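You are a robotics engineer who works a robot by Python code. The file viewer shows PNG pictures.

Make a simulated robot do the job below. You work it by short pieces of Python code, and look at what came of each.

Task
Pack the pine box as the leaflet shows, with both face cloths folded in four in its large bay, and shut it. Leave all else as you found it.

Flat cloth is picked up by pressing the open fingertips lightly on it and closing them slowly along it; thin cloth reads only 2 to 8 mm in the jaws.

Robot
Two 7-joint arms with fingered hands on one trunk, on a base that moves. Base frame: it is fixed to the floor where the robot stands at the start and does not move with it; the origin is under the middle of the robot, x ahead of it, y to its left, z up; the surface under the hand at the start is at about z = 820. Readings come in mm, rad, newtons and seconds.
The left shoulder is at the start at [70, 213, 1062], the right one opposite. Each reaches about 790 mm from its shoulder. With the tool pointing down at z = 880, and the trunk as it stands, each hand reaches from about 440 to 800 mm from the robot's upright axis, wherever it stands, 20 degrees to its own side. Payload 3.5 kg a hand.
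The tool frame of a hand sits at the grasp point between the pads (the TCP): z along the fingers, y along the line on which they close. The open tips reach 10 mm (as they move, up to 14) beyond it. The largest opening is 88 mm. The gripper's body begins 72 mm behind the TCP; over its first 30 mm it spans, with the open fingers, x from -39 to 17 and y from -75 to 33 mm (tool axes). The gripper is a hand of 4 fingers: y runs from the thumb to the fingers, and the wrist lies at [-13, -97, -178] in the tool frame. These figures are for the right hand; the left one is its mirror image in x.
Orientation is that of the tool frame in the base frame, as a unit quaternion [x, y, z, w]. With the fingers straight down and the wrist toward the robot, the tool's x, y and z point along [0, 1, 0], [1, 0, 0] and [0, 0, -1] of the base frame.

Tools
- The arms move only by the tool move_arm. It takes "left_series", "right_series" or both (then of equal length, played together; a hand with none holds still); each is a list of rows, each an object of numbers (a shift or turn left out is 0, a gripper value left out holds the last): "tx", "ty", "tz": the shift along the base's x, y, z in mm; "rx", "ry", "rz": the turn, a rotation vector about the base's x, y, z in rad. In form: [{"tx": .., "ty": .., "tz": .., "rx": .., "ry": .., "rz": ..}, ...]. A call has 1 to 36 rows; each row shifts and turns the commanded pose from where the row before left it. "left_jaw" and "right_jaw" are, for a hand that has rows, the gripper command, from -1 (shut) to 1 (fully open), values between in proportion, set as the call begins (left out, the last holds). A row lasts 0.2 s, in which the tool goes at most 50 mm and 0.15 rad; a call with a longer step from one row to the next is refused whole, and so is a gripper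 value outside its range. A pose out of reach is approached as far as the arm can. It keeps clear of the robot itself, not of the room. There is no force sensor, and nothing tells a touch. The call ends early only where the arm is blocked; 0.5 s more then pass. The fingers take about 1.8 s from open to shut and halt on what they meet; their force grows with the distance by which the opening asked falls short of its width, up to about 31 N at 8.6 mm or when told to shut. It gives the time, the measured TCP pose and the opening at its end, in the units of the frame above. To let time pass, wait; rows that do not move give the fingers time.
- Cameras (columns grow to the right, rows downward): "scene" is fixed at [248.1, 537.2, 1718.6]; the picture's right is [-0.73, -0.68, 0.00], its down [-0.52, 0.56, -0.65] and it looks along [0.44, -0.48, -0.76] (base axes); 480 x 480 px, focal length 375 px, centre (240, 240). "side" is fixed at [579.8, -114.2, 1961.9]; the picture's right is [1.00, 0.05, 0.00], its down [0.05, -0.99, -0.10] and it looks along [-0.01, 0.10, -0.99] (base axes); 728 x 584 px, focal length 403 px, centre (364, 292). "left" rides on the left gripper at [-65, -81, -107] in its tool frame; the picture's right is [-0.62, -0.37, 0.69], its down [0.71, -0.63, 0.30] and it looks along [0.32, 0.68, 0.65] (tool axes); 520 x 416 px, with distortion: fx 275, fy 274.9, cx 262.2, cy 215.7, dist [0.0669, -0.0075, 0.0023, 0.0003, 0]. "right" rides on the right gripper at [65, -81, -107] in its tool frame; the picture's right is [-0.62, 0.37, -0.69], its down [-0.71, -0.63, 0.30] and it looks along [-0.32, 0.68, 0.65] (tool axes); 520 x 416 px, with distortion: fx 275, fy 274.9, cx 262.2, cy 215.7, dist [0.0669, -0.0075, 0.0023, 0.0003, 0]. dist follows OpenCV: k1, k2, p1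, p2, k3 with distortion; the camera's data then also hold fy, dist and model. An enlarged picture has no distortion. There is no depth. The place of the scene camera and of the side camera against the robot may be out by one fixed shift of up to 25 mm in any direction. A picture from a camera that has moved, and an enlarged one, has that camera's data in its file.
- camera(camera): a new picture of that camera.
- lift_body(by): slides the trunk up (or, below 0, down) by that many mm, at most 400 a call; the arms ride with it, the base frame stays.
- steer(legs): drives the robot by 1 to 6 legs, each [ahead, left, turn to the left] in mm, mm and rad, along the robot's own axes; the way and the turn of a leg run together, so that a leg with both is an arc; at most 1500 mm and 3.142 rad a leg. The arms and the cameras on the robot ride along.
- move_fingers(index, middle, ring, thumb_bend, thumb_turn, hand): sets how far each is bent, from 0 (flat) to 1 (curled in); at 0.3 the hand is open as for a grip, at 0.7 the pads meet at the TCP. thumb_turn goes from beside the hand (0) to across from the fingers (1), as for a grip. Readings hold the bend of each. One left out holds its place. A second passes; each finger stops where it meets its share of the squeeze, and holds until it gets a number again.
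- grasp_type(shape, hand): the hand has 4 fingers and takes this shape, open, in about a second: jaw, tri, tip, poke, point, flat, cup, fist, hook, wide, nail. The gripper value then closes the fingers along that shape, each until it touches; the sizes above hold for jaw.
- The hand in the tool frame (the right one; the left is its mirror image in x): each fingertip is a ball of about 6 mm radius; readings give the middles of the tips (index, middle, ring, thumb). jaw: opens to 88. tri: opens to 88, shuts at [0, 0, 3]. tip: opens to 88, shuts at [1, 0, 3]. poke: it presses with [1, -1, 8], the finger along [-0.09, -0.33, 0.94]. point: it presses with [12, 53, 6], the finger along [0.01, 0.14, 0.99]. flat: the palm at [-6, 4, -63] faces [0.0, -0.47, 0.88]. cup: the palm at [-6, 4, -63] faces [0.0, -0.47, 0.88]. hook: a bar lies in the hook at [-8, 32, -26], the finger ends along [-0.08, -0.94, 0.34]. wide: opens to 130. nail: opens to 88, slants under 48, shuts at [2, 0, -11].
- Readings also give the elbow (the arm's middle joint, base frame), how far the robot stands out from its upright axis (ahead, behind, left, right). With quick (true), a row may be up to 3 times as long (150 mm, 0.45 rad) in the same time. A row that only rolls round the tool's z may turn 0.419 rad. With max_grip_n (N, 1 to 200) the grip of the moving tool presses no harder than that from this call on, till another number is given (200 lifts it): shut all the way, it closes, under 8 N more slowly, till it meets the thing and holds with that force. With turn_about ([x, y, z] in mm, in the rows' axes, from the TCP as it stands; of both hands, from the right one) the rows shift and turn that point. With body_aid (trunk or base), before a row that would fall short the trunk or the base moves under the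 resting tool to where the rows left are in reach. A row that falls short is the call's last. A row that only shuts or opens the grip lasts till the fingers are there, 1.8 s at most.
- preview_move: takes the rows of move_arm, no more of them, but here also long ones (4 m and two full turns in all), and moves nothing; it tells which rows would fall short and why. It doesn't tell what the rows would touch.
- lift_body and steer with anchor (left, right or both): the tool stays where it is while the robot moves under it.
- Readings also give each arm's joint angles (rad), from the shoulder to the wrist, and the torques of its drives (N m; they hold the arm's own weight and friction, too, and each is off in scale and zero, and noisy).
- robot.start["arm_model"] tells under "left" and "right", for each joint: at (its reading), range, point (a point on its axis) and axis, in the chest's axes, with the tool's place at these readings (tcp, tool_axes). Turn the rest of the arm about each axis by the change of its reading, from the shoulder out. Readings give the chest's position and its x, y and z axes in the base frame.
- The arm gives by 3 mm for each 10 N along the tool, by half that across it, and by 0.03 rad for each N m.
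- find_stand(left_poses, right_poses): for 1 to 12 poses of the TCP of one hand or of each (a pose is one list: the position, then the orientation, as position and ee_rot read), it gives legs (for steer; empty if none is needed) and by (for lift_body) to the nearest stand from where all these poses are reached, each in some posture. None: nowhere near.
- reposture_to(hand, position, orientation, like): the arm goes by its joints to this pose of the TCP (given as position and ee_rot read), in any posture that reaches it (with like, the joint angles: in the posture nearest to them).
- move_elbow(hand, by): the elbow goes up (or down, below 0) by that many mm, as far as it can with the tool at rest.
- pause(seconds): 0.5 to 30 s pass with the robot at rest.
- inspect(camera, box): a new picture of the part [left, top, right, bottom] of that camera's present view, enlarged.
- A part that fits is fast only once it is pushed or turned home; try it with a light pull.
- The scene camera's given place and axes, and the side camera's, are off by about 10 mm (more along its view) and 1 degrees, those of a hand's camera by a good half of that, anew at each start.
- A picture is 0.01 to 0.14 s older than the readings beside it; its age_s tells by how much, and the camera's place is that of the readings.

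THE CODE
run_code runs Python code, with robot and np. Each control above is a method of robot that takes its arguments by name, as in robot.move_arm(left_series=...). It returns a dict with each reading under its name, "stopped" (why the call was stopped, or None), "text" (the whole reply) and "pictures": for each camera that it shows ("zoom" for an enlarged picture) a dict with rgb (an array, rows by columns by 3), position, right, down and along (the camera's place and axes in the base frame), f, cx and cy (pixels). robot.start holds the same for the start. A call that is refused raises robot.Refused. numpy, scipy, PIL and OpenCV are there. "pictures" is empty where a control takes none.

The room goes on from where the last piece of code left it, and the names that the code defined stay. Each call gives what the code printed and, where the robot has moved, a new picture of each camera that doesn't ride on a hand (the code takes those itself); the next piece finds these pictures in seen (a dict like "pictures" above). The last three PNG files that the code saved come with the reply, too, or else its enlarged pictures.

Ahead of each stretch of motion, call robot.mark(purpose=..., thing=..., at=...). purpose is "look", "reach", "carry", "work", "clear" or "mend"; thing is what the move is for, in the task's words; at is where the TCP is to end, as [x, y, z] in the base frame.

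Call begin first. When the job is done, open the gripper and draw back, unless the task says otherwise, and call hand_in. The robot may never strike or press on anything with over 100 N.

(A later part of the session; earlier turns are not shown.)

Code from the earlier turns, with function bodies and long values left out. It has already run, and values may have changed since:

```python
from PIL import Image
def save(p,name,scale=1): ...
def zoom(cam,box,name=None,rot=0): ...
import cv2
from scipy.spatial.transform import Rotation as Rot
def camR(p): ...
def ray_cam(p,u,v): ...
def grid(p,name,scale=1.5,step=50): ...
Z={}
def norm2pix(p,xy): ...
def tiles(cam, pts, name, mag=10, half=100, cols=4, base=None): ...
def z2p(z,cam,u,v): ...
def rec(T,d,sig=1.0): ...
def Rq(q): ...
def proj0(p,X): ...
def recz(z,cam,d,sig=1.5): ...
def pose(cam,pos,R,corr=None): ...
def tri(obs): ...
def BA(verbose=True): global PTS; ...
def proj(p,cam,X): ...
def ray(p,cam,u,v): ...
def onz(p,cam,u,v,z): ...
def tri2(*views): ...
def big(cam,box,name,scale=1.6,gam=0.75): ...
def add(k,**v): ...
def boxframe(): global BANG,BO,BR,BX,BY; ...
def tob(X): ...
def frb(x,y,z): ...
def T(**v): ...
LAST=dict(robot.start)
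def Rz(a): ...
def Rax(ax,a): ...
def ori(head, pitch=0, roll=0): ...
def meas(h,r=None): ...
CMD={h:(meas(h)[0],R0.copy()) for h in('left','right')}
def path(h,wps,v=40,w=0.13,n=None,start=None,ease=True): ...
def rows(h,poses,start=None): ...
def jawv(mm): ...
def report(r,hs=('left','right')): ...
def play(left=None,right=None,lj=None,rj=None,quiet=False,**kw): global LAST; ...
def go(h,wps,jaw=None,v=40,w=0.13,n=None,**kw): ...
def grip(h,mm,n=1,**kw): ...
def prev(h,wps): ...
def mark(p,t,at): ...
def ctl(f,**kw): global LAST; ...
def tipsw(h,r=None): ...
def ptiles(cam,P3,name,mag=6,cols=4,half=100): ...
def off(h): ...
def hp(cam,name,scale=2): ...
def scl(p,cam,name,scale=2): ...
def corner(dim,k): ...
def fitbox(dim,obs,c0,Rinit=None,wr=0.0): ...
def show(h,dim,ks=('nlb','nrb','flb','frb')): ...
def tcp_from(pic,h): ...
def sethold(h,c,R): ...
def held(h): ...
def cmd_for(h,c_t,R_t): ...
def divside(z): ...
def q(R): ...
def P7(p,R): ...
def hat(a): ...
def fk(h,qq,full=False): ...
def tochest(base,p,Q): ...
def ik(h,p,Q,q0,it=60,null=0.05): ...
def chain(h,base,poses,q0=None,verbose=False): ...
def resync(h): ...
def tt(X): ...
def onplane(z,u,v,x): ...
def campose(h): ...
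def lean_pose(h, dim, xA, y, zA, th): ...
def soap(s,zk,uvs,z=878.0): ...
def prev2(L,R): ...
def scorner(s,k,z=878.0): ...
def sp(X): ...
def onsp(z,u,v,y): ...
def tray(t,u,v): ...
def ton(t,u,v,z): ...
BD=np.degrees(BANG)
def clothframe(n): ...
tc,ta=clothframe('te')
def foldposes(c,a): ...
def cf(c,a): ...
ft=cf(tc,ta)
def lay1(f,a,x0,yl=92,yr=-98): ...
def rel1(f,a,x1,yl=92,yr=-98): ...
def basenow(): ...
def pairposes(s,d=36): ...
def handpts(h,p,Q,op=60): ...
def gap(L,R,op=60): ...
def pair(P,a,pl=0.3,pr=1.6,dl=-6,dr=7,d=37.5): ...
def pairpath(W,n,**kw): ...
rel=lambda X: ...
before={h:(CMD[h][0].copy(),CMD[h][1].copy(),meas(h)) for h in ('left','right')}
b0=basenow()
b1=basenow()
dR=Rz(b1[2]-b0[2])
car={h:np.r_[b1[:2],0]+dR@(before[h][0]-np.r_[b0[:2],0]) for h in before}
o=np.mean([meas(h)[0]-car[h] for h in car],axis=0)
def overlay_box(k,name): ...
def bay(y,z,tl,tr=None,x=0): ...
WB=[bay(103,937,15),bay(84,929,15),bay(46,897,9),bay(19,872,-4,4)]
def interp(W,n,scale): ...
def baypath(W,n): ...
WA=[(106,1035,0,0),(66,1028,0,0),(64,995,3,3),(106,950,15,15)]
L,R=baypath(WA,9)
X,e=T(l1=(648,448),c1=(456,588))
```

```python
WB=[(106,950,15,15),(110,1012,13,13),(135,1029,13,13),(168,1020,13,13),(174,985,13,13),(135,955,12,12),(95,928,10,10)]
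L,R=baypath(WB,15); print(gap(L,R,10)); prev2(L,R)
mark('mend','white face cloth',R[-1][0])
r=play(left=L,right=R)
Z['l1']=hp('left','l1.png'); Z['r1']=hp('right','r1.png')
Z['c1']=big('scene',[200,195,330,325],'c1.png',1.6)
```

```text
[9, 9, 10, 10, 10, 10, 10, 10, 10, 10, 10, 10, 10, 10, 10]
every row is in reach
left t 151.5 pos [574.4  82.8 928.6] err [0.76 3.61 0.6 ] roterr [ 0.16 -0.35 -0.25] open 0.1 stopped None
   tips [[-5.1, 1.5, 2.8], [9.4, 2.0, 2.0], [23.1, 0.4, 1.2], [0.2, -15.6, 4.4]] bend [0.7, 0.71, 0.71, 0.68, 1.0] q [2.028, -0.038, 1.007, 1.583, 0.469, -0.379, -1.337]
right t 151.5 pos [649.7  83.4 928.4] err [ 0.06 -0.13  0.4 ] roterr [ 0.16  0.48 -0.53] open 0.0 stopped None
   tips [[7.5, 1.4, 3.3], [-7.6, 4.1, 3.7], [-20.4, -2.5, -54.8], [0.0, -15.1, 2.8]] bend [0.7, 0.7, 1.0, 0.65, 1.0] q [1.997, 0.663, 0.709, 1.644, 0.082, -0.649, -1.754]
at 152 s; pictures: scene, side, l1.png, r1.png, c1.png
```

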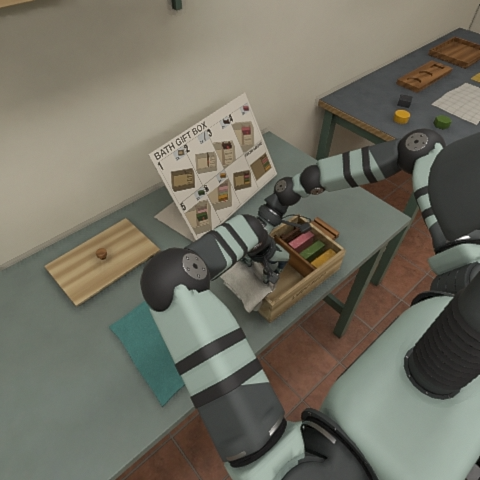

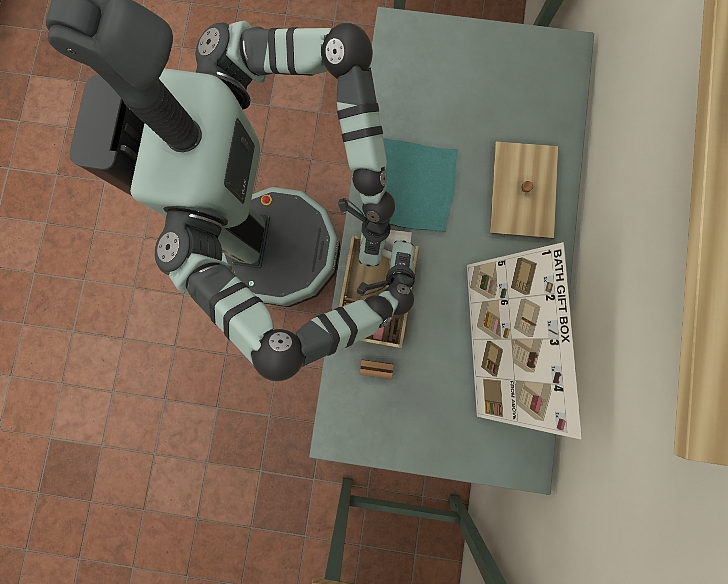

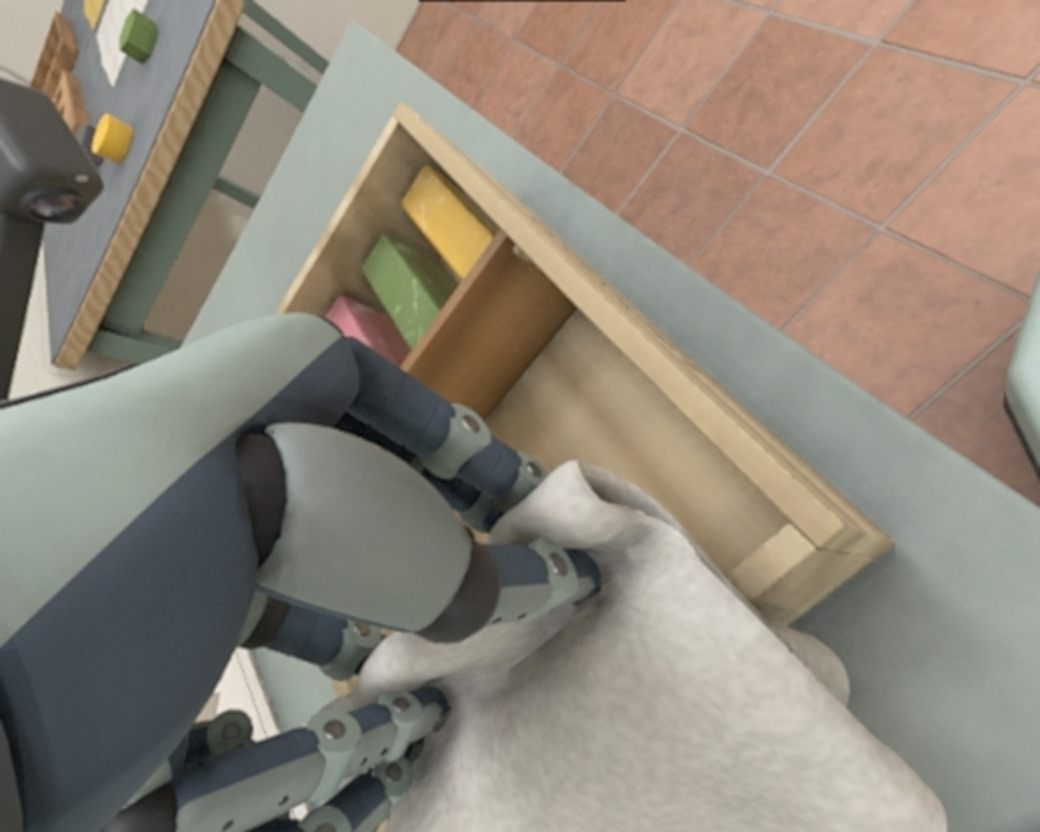

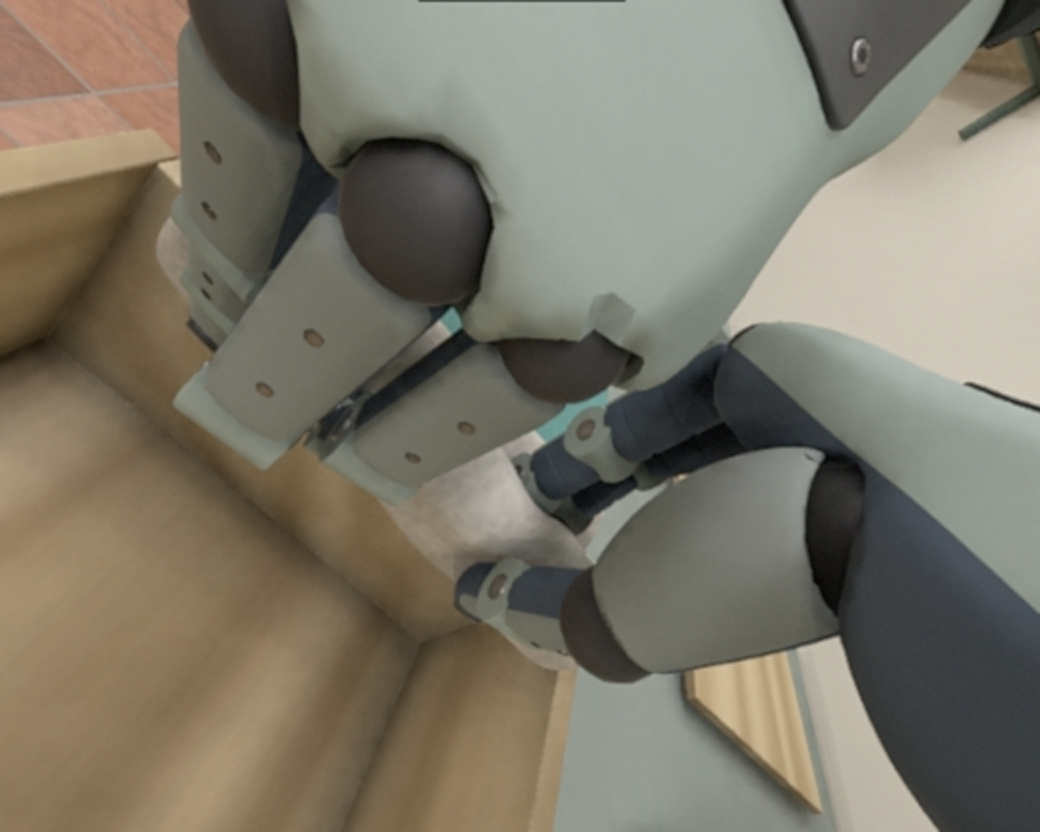

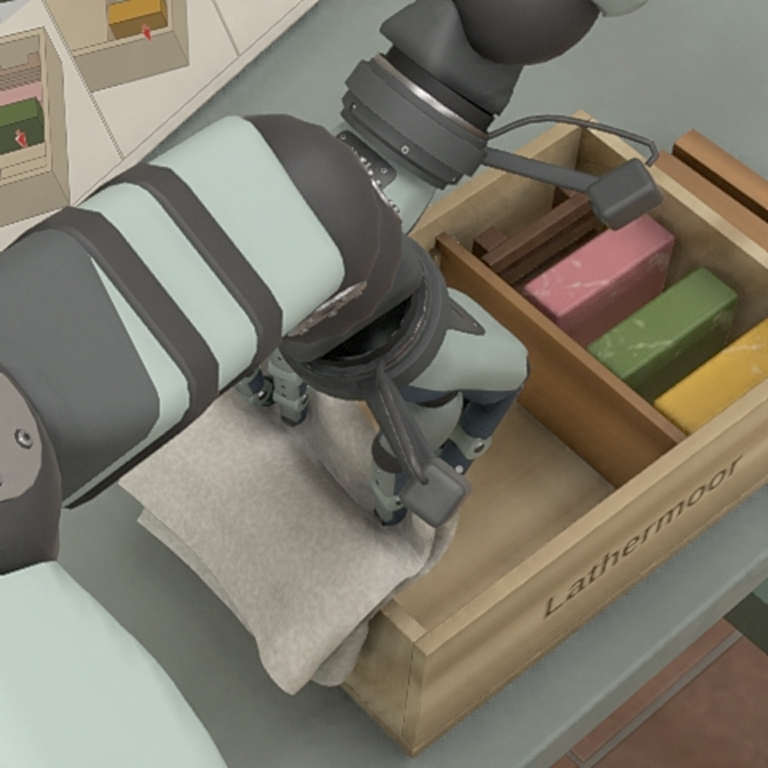

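```python
WC=[(95,928,10,10),(55,905,5,7),(32,880,0,5),(22,860,-3,4)]
L,R=baypath(WC,8); print(gap(L,R,10))
mark('carry','white face cloth',R[-1][0])
r=play(left=L,right=R)
Z['l1']=hp('left','l1.png'); Z['r1']=hp('right','r1.png'); overlay_box('r1','r1.png')
Z['c1']=big('scene',[200,195,330,325],'c1.png',1.6)
print([tob(meas(h)[0]) for h in ('left','right')])
```

```text
[10, 10, 9, 10, 10, 12, 13, 13]
left t 154.3 pos [565.3   8.6 860.7] err [0.   1.93 0.7 ] roterr [ 0.07 -0.32 -0.42] open 0.1 stopped None
   tips [[-5.1, 1.5, 2.8], [8.3, 3.1, 3.9], [23.1, 0.4, 1.2], [0.2, -15.6, 4.4]] bend [0.7, 0.71, 0.71, 0.68, 1.0] q [1.759, -0.133, 0.967, 1.407, 0.251, -0.229, -1.421]
right t 154.3 pos [641.9  12.8 858.8] err [ 0.61  1.79 -1.2 ] roterr [ 0.15  0.21 -0.2 ] open 0.0 stopped None
   tips [[7.5, 1.4, 3.3], [-7.6, 4.1, 3.7], [-20.4, -2.5, -54.8], [-0.2, -15.7, 3.3]] bend [0.7, 0.7, 1.0, 0.66, 1.0] q [1.925, 0.677, 0.557, 1.545, 0.058, -0.681, -1.908]
[array([-37.72,  17.92, 860.7 ]), array([ 37.9 ,  30.85, 858.8 ])]
at 154 s; pictures: scene, side, l1.png, r1.png, c1.png
```

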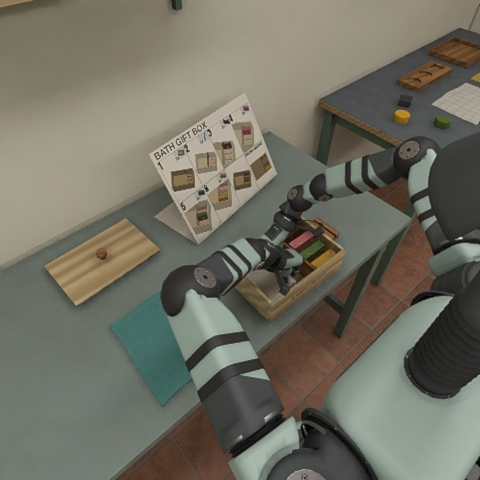

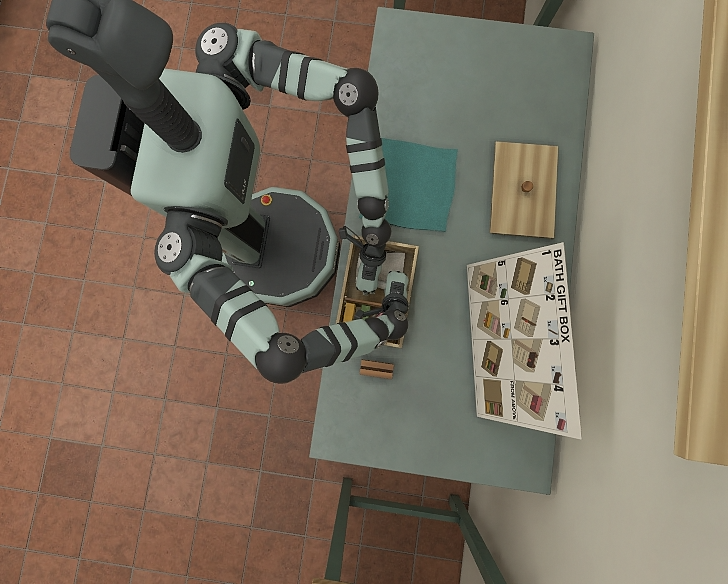

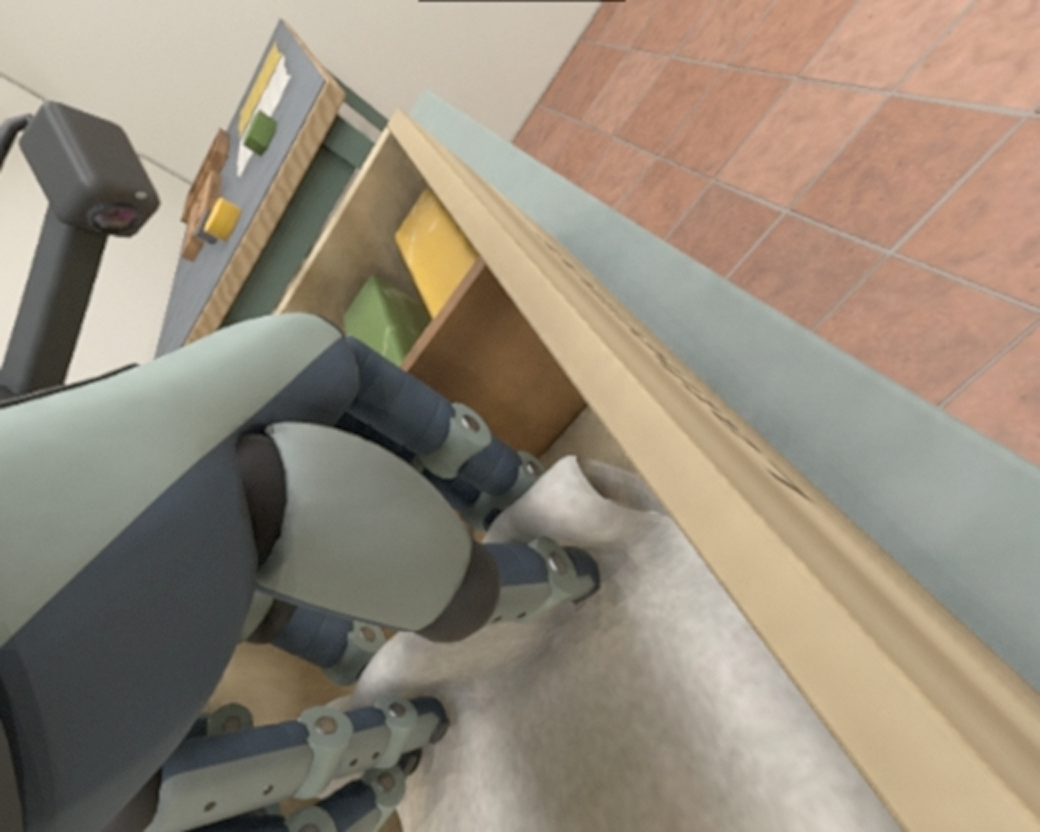

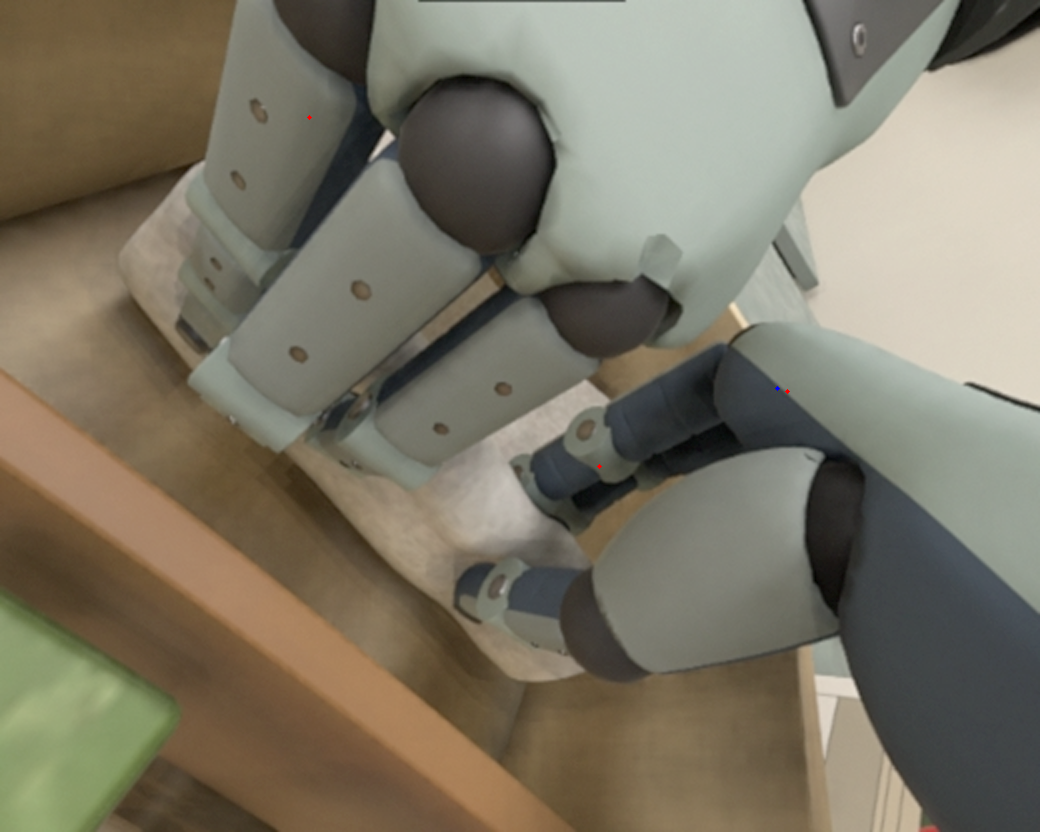

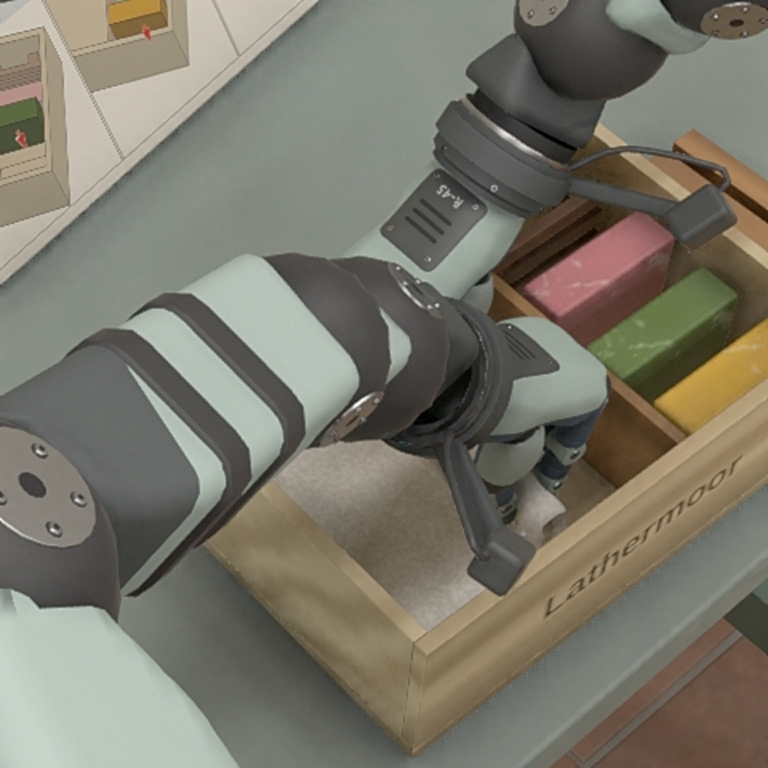

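```python
Z['s1']=big('side',[335,228,425,310],'s1.png',1.3)
for zz in (840,850): print(tob(onz(Z['r1'],'right',592,381,zz)))
print(LAST['left_joint torques'],LAST['right_joint torques'])
```

```text
[ 53.62 144.81 840.  ]
[ 46.43 127.17 850.  ]
[14.16, 1.19, 6.3, -1.49, -0.93, -0.21, 0.02] [13.95, -0.55, 4.71, -1.69, -0.87, 0.2, -0.05]
at 154 s; pictures: s1.png
```

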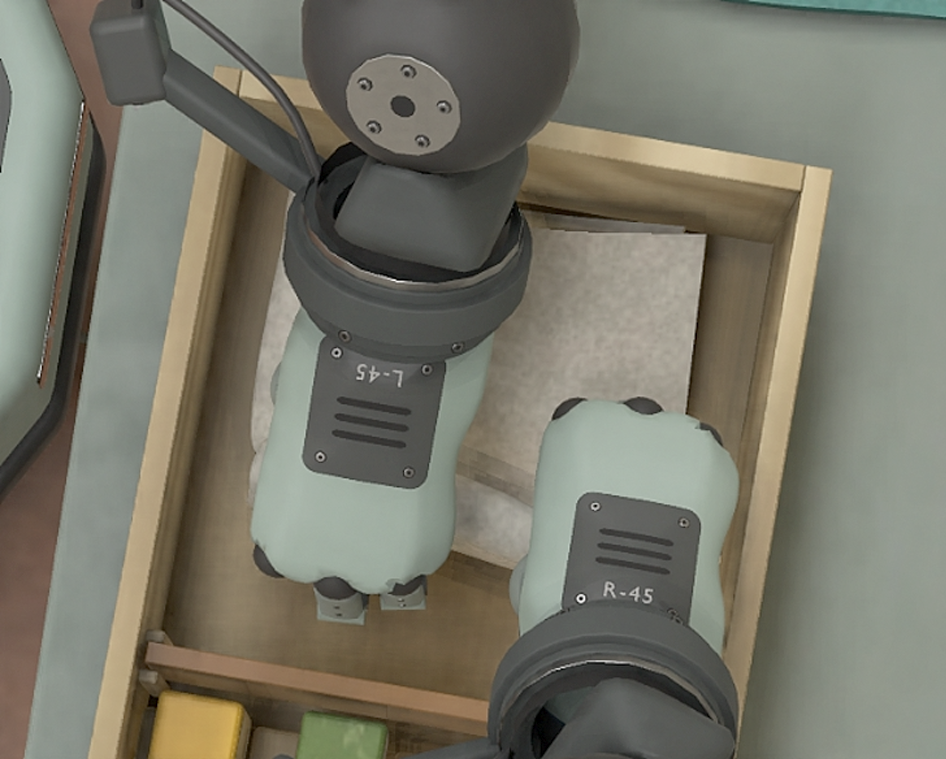

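```python
(pl,QL),(pr,QR)=CMD['left'],CMD['right']
def relbay(pl,QL,pr,QR):
    Lw=[(1,0),(2,0),(3,1),(3.5,3),(4,8),(4,18),(4,35),(6,58),(14,82),(30,100),(45,108)]
    Rw=[(-1,0),(-3,0),(-5,1),(-7,3),(-8,8),(-8,18),(-8,35),(-8,58),(-8,82),(-6,100),(-4,108)]
    return [(pl+BY*y+[0,0,z],QL) for y,z in Lw],[(pr+BY*y+[0,0,z],QR) for y,z in Rw]
L,R=relbay(pl,QL,pr,QR); print(gap(L,R,40))
mark('clear','white face cloth',R[-1][0])
r=play(left=L,right=R,lj=34,rj=42)
Z['l1']=hp('left','l1.png'); Z['r1']=hp('right','r1.png')
Z['s1']=big('side',[335,228,425,310],'s1.png',1.3)
```

```text
[14, 14, 14, 14, 14, 14, 14, 14, 14, 14, 14]
left t 157.6 pos [574.1  53.6 970.2] err [3.66 2.23 2.2 ] roterr [ 0.07 -0.32 -0.42] open 33.8 stopped None
   tips [[-5.0, 23.0, 2.5], [8.8, 23.5, 2.8], [24.1, 22.7, -0.1], [0.5, -24.0, 2.4]] bend [0.55, 0.55, 0.55, 0.55, 1.0] q [2.009, 0.073, 1.08, 1.628, 0.339, -0.337, -1.344]
right t 157.6 pos [643.4   9.3 966.1] err [ 2.57  2.27 -1.9 ] roterr [ 0.04  0.21 -0.2 ] open 41.6 stopped None
   tips [[7.5, 27.4, 3.7], [-6.9, 26.8, 2.9], [-21.0, -5.5, -46.9], [0.0, -28.1, 2.2]] bend [0.5, 0.5, 0.95, 0.52, 1.0] q [2.199, 0.726, 0.576, 1.63, 0.201, -0.806, -1.829]
at 158 s; pictures: scene, side, l1.png, r1.png, s1.png
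```

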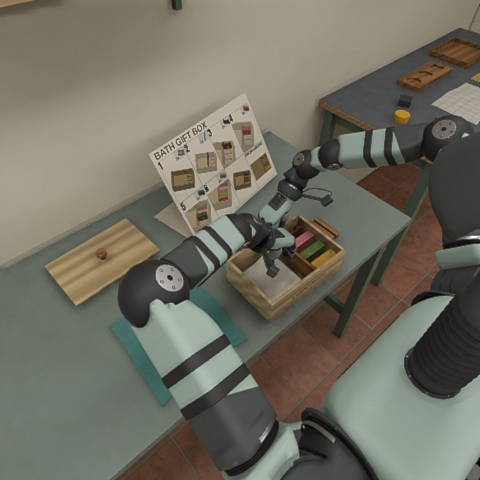

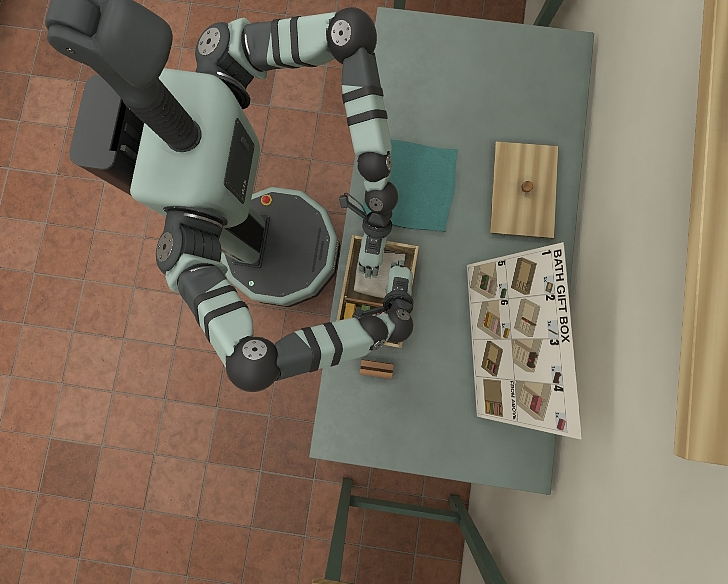

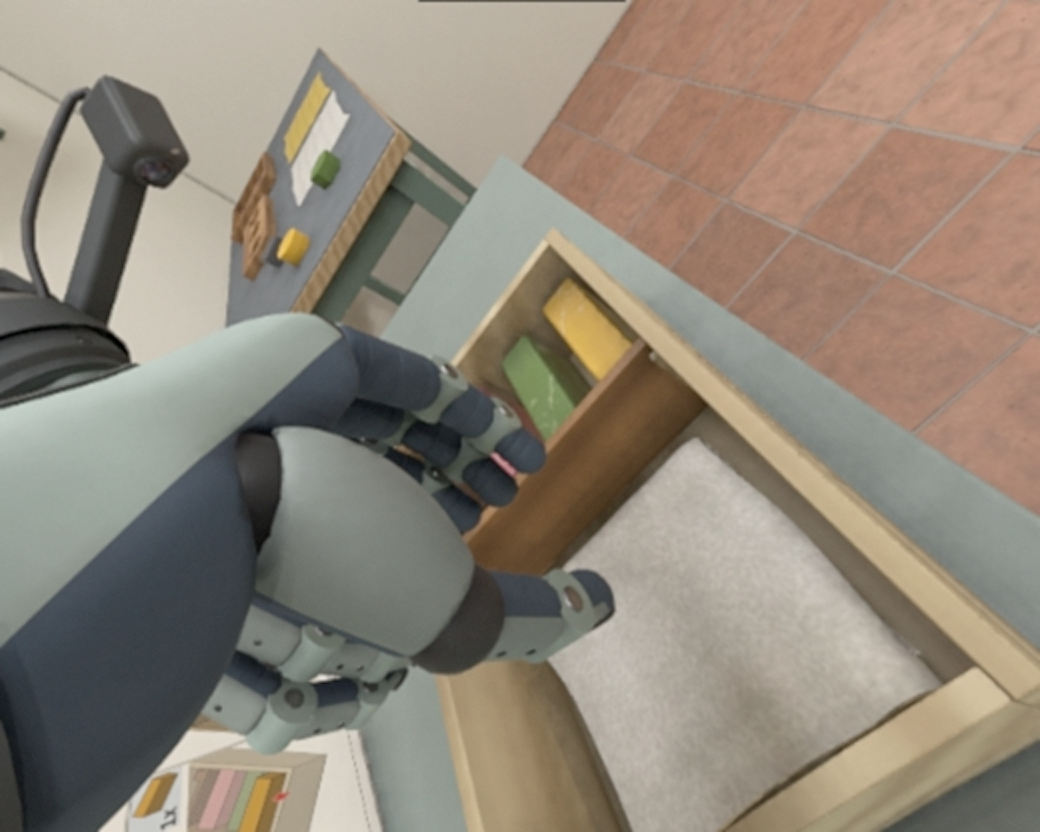

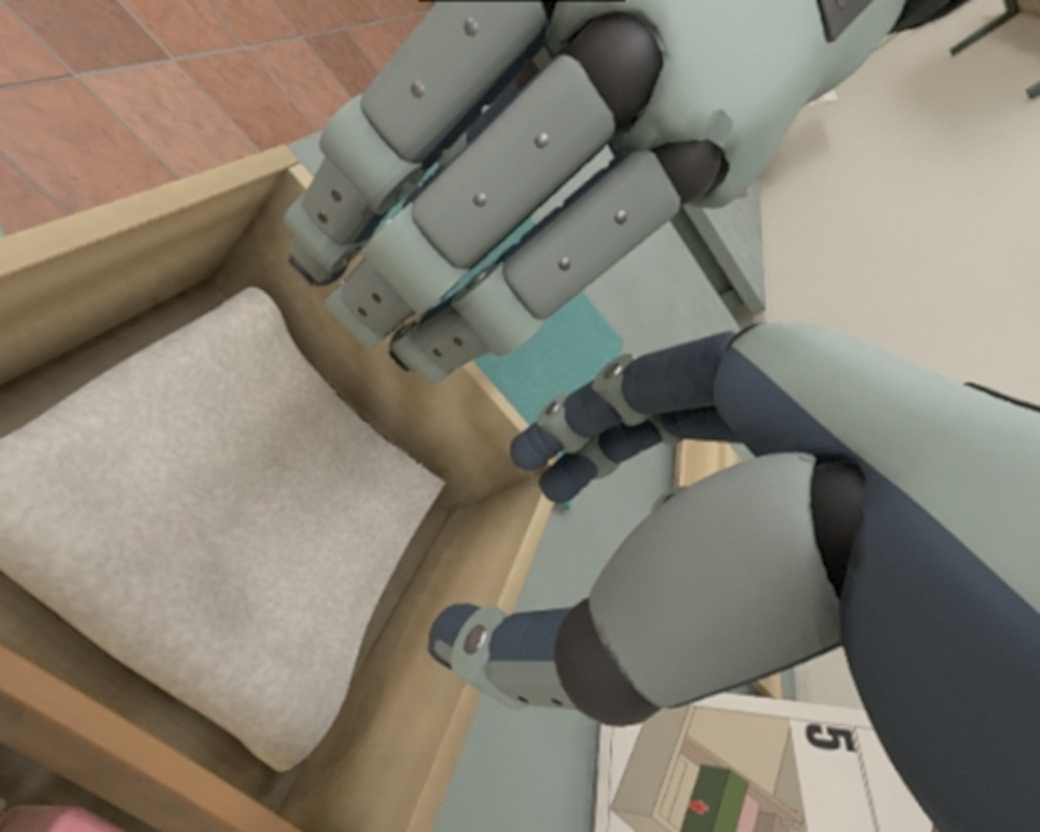

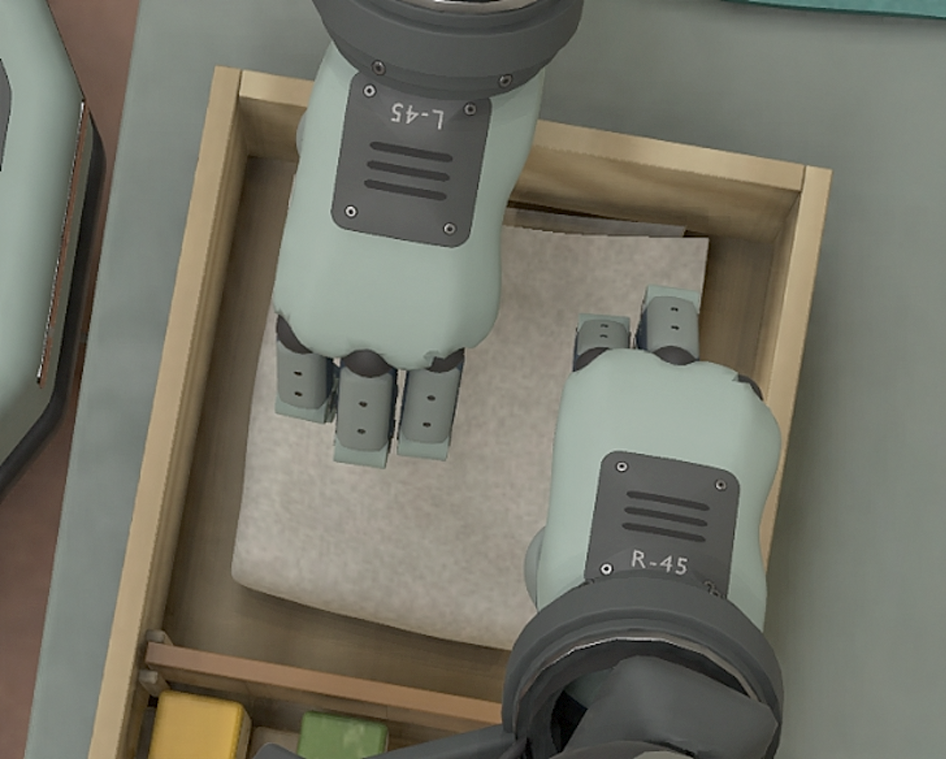

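```python
for nm,o in dict(nr=dict(l1=(697,439),s1=(234,578)),fl=dict(r1=(444,483),s1=(708,238))).items():
    X,e=T(**o); print(nm,tob(X),e)
for zz in (845,855,865): print(zz,'nl tube',tob(onz(Z['r1'],'right',255,290,zz)),'fr',tob(onz(Z['r1'],'right',283,770,zz)))
Z['s2']=big('side',[350,125,470,240],'s2.png',1.3)
Z['c1']=big('scene',[220,220,320,320],'c1.png',1.6)
```

```text
nr [-59.9   -4.17 854.85] 1.3282012474955098
fl [ 61.05 122.31 850.25] 0.4842356825020779
845 nl tube [-64.53 128.53 845.  ] fr [ 67.68 -11.15 845.  ]
855 nl tube [-62.71 119.73 855.  ] fr [ 63.32 -13.42 855.  ]
865 nl tube [-60.88 110.93 865.  ] fr [ 58.97 -15.69 865.  ]
at 158 s; pictures: s2.png, c1.png
```

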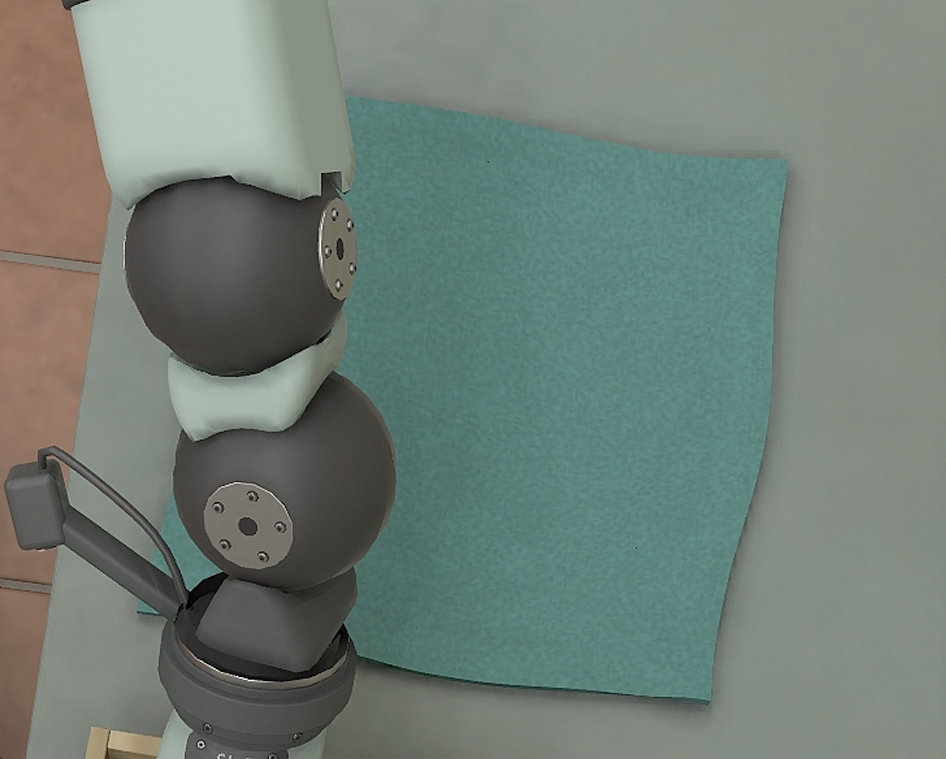

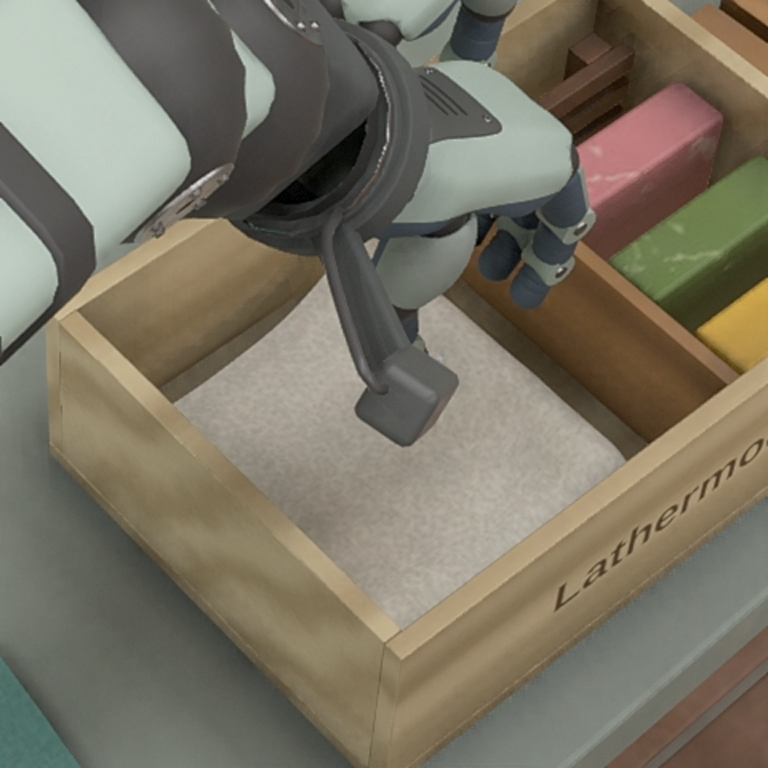

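```python
z=Z['s2']
print(onz(z,'side',787.5,160,823.6),PTS['te_fl'],onz(z,'side',710.5,700,823.6),PTS['te_fr'])
for uv in [(545,133),(470,680),(771,410)]: print(Rz(-ta)@(onz(z,'side',*uv,823.6)-tc))
QL=ori(ta-5,1.5); QR=ori(ta+5,1.0)
Lp=path('left',[(ft(-45,-40,965),ori(ta-55)),(ft(-5,88,900),ori(ta-12,1.5)),(ft(0,91,848),QL)],n=14)
Rp=path('right',[(frb(45,125,962),ori(ta+48)),(ft(-3,-104,915),ori(ta+10,1)),(ft(0,-99,848),QR)],n=14)
print(gap(Lp,Rp)); prev2(Lp,Rp)
def boxgap(h,P,op=60):
    out=[]
    for p,Q in P:
        X=(handpts(h,p,Q,op)-BO)@BR; d=np.maximum(np.abs(X[:,:2])-[89.7,136],0); dz=np.maximum(X[:,2]-906.7,0)
        out.append(round(float(np.sqrt((d**2).sum(1)+dz**2).min())))
    return out
print(boxgap('left',Lp),boxgap('right',Rp))
```

```text
[815.02 424.8  823.6 ] [814.96 425.38 823.53] [790.75 178.53 823.6 ] [790.52 177.45 824.21]
[ 17.54 119.16  -0.17]
[  22.53 -131.76   -0.17]
[134.54   9.1   -0.17]
[10, 5, 7, 22, 49, 73, 80, 83, 89, 86, 63, 49, 37, 31]
every row is in reach
[49, 51, 52, 52, 70, 102, 126, 147, 171, 198, 225, 237, 220, 214] [47, 46, 46, 46, 46, 46, 40, 31, 22, 14, 31, 48, 54, 53]
at 158 s; pictures: scene, side
```

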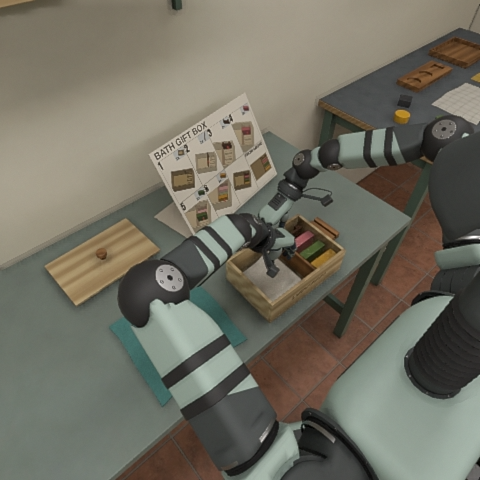

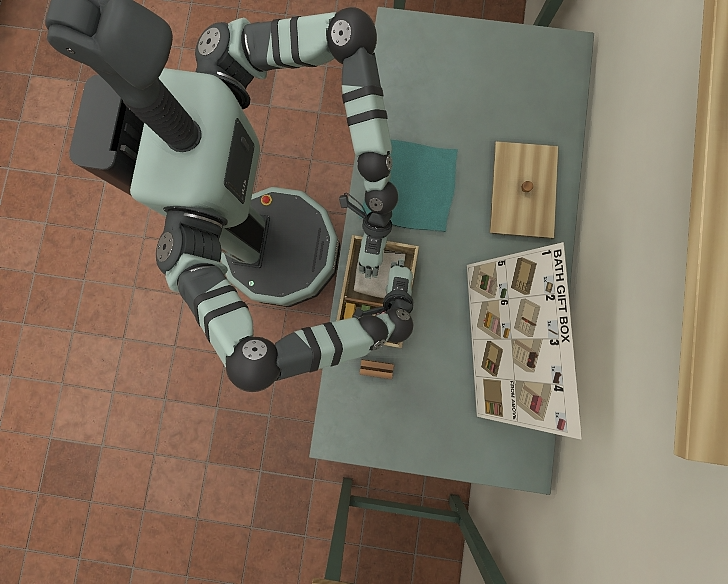

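```python
pl,Q0l=CMD['left']
Lp=path('left',[(pl+BY*85-BX*2,ori(BD-86)),(ft(-50,-30,960),ori(ta-55)),(ft(-3,88,895),ori(ta-12,1.5)),(ft(2.5,90,846),QL)],n=16)
Rp=path('right',[(frb(50,125,968),ori(ta+48)),(ft(0,-102,925),ori(ta+10,1)),(ft(2.5,-99,846),QR)],n=16)
print(gap(Lp,Rp),boxgap('right',Rp))
assert min(gap(Lp,Rp))>=10
mark('reach','teal face cloth',ft(2.5,-99,830))
r=play(left=Lp,right=Rp,lj=60,rj=60)
for h in ('left','right'): print(h,np.round([Rz(-ta)@(X-[tc[0],tc[1],0]) for X in tipsw(h)],1),LAST[h+'_joint torques'])
Z['s1']=big('side',[350,110,480,240],'s1.png',1.3)
Z['s2']=big('side',[330,228,425,352],'s2.png',1.3)
z=Z['s1']; im=z['rgb'].copy()
for h in ('left','right'):
    for X in tipsw(h):
        u,v=proj(z,'side',X); cv2.circle(im,(int(round(u)),int(round(v))),2,(255,0,0),-1)
Image.fromarray(im).save('s1.png')
```

```text
[16, 20, 25, 28, 38, 58, 80, 89, 88, 88, 92, 71, 49, 46, 35, 30] [47, 48, 49, 49, 50, 51, 52, 45, 38, 31, 23, 29, 48, 51, 54, 53]
left t 162.3 pos [691.7 403.7 851. ] err [ 2.55 -0.54  5.  ] roterr [ 0.09  0.27 -0.3 ] open 58.6 stopped None
   tips [[-5.4, 35.6, 3.1], [9.3, 34.6, 2.6], [22.4, 35.8, 0.7], [-0.2, -36.7, 3.3]] bend [0.43, 0.43, 0.43, 0.44, 0.99] q [1.941, 0.787, 0.724, 1.984, 0.538, 0.531, -0.693]
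right t 162.3 pos [669.1 217.2 844.9] err [-0.36  0.93 -1.1 ] roterr [-0.15 -0.13 -0.48] open 59.9 stopped None
   tips [[7.3, 34.6, 4.2], [-6.8, 36.4, 2.0], [-21.0, -5.5, -46.9], [0.0, -37.8, 2.2]] bend [0.43, 0.43, 0.95, 0.43, 0.99] q [1.878, -0.11, 0.871, 1.66, 0.899, 0.421, 0.124]
left [[ 40.1  81.1 848.7]
 [ 40.5  95.8 849.1]
 [ 42.8 108.7 851.1]
 [-31.4  92.9 846.9]] [12.01, -2.06, 6.33, -1.2, -0.52, 0.38, 0.0]
right [[  36.   -88.1  841.4]
 [  38.9 -102.   843.6]
 [  -2.7 -119.4  891.7]
 [ -35.6 -101.1  842. ]] [13.24, 2.44, 4.34, -1.76, 0.02, 0.42, 0.06]
at 162 s; pictures: scene, side, s2.png, s1.png
```

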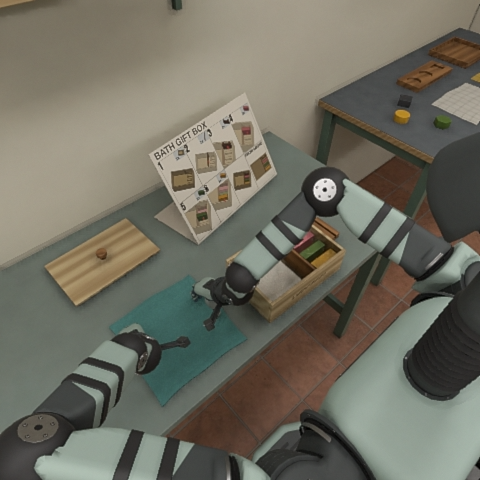

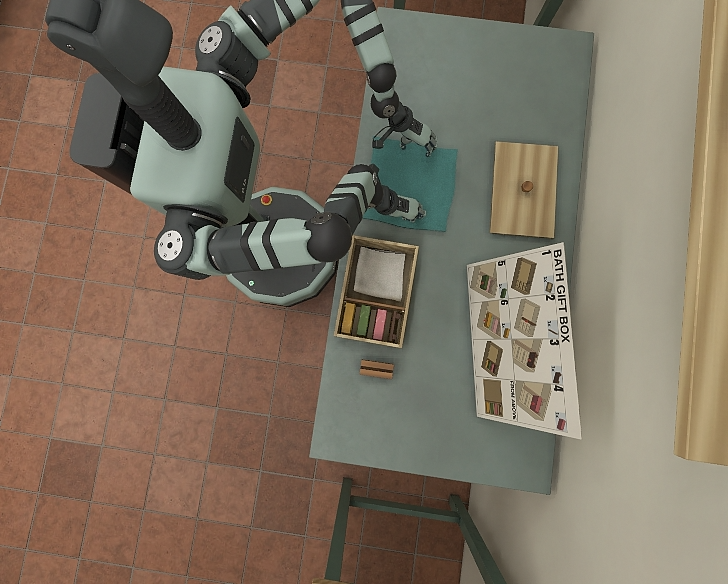

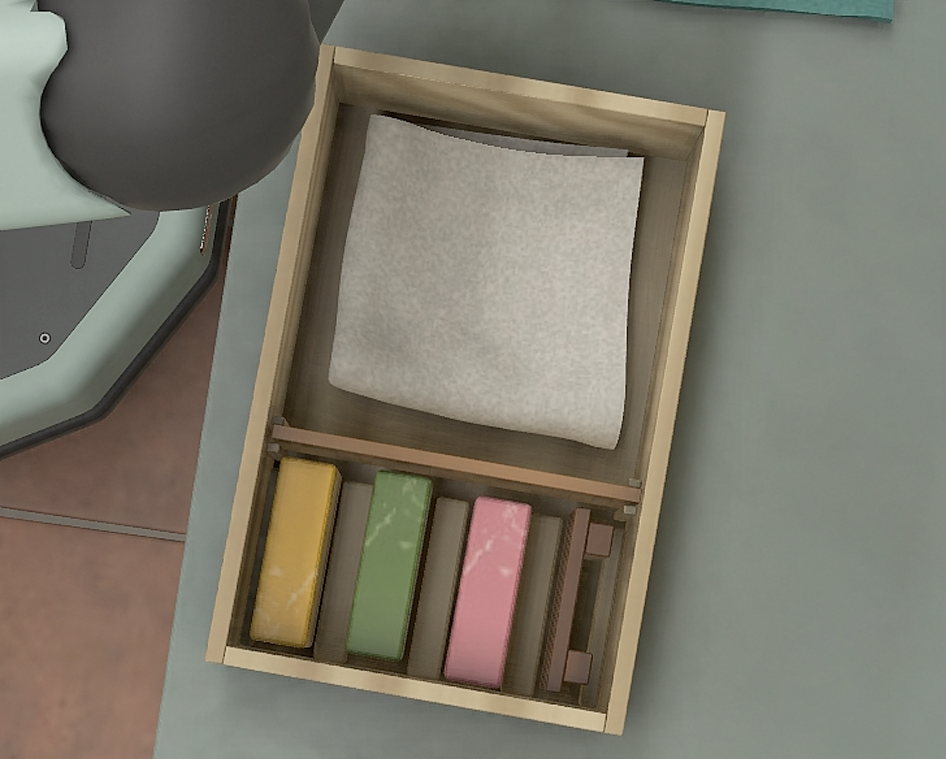

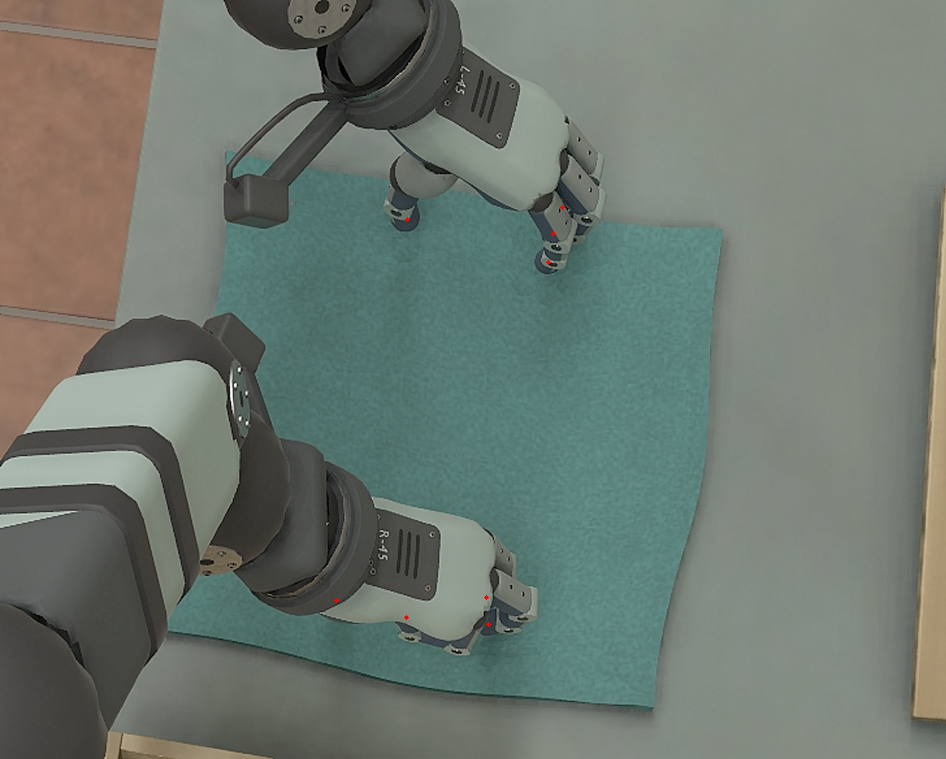

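```python
QL=ori(ta-5,0.2); QR=ori(ta+5,1.0)
Lp=[(ft(2,90,z),QL) for z in (839,833,829.2)]
Rp=[(ft(2.5,-99,z),QR) for z in (839,833.3,829.8)]
r=play(left=Lp,right=Rp)
for h in ('left','right'): print(h,np.round([Rz(-ta)@(X-[tc[0],tc[1],0]) for X in tipsw(h)],1),LAST[h+'_joint torques'])
```

```text
left t 163.5 pos [689.7 404.7 833. ] err [1.05 0.41 3.8 ] roterr [ 0.08 -0.21 -0.21] open 58.7 stopped None
   tips [[-5.4, 35.6, 3.1], [9.3, 36.0, 2.5], [22.4, 35.8, 0.7], [-0.2, -36.7, 3.3]] bend [0.43, 0.43, 0.43, 0.44, 0.99] q [1.897, 0.764, 0.712, 1.944, 0.506, 0.524, -0.707]
right t 163.5 pos [669.1 216.6 831.5] err [-0.36  0.33  1.7 ] roterr [-0.15 -0.13 -0.48] open 59.9 stopped None
   tips [[7.0, 36.4, 4.2], [-6.8, 36.4, 2.0], [-21.0, -5.5, -46.9], [-1.3, -37.4, 1.5]] bend [0.43, 0.43, 0.95, 0.43, 0.99] q [1.843, -0.12, 0.85, 1.634, 0.878, 0.438, 0.115]
left [[ 38.   81.9 830.1]
 [ 39.7  96.5 830.8]
 [ 40.7 109.6 832.6]
 [-33.5  93.7 829.4]] [12.22, -1.89, 6.05, -1.02, -0.46, 0.31, 0.0]
right [[  37.9  -88.9  828. ]
 [  39.  -102.6  830.2]
 [  -2.7 -120.   878.3]
 [ -35.  -103.   829.3]] [11.47, 1.66, 3.8, -1.03, -0.23, -0.01, 0.0]
at 164 s; pictures: scene, side
```

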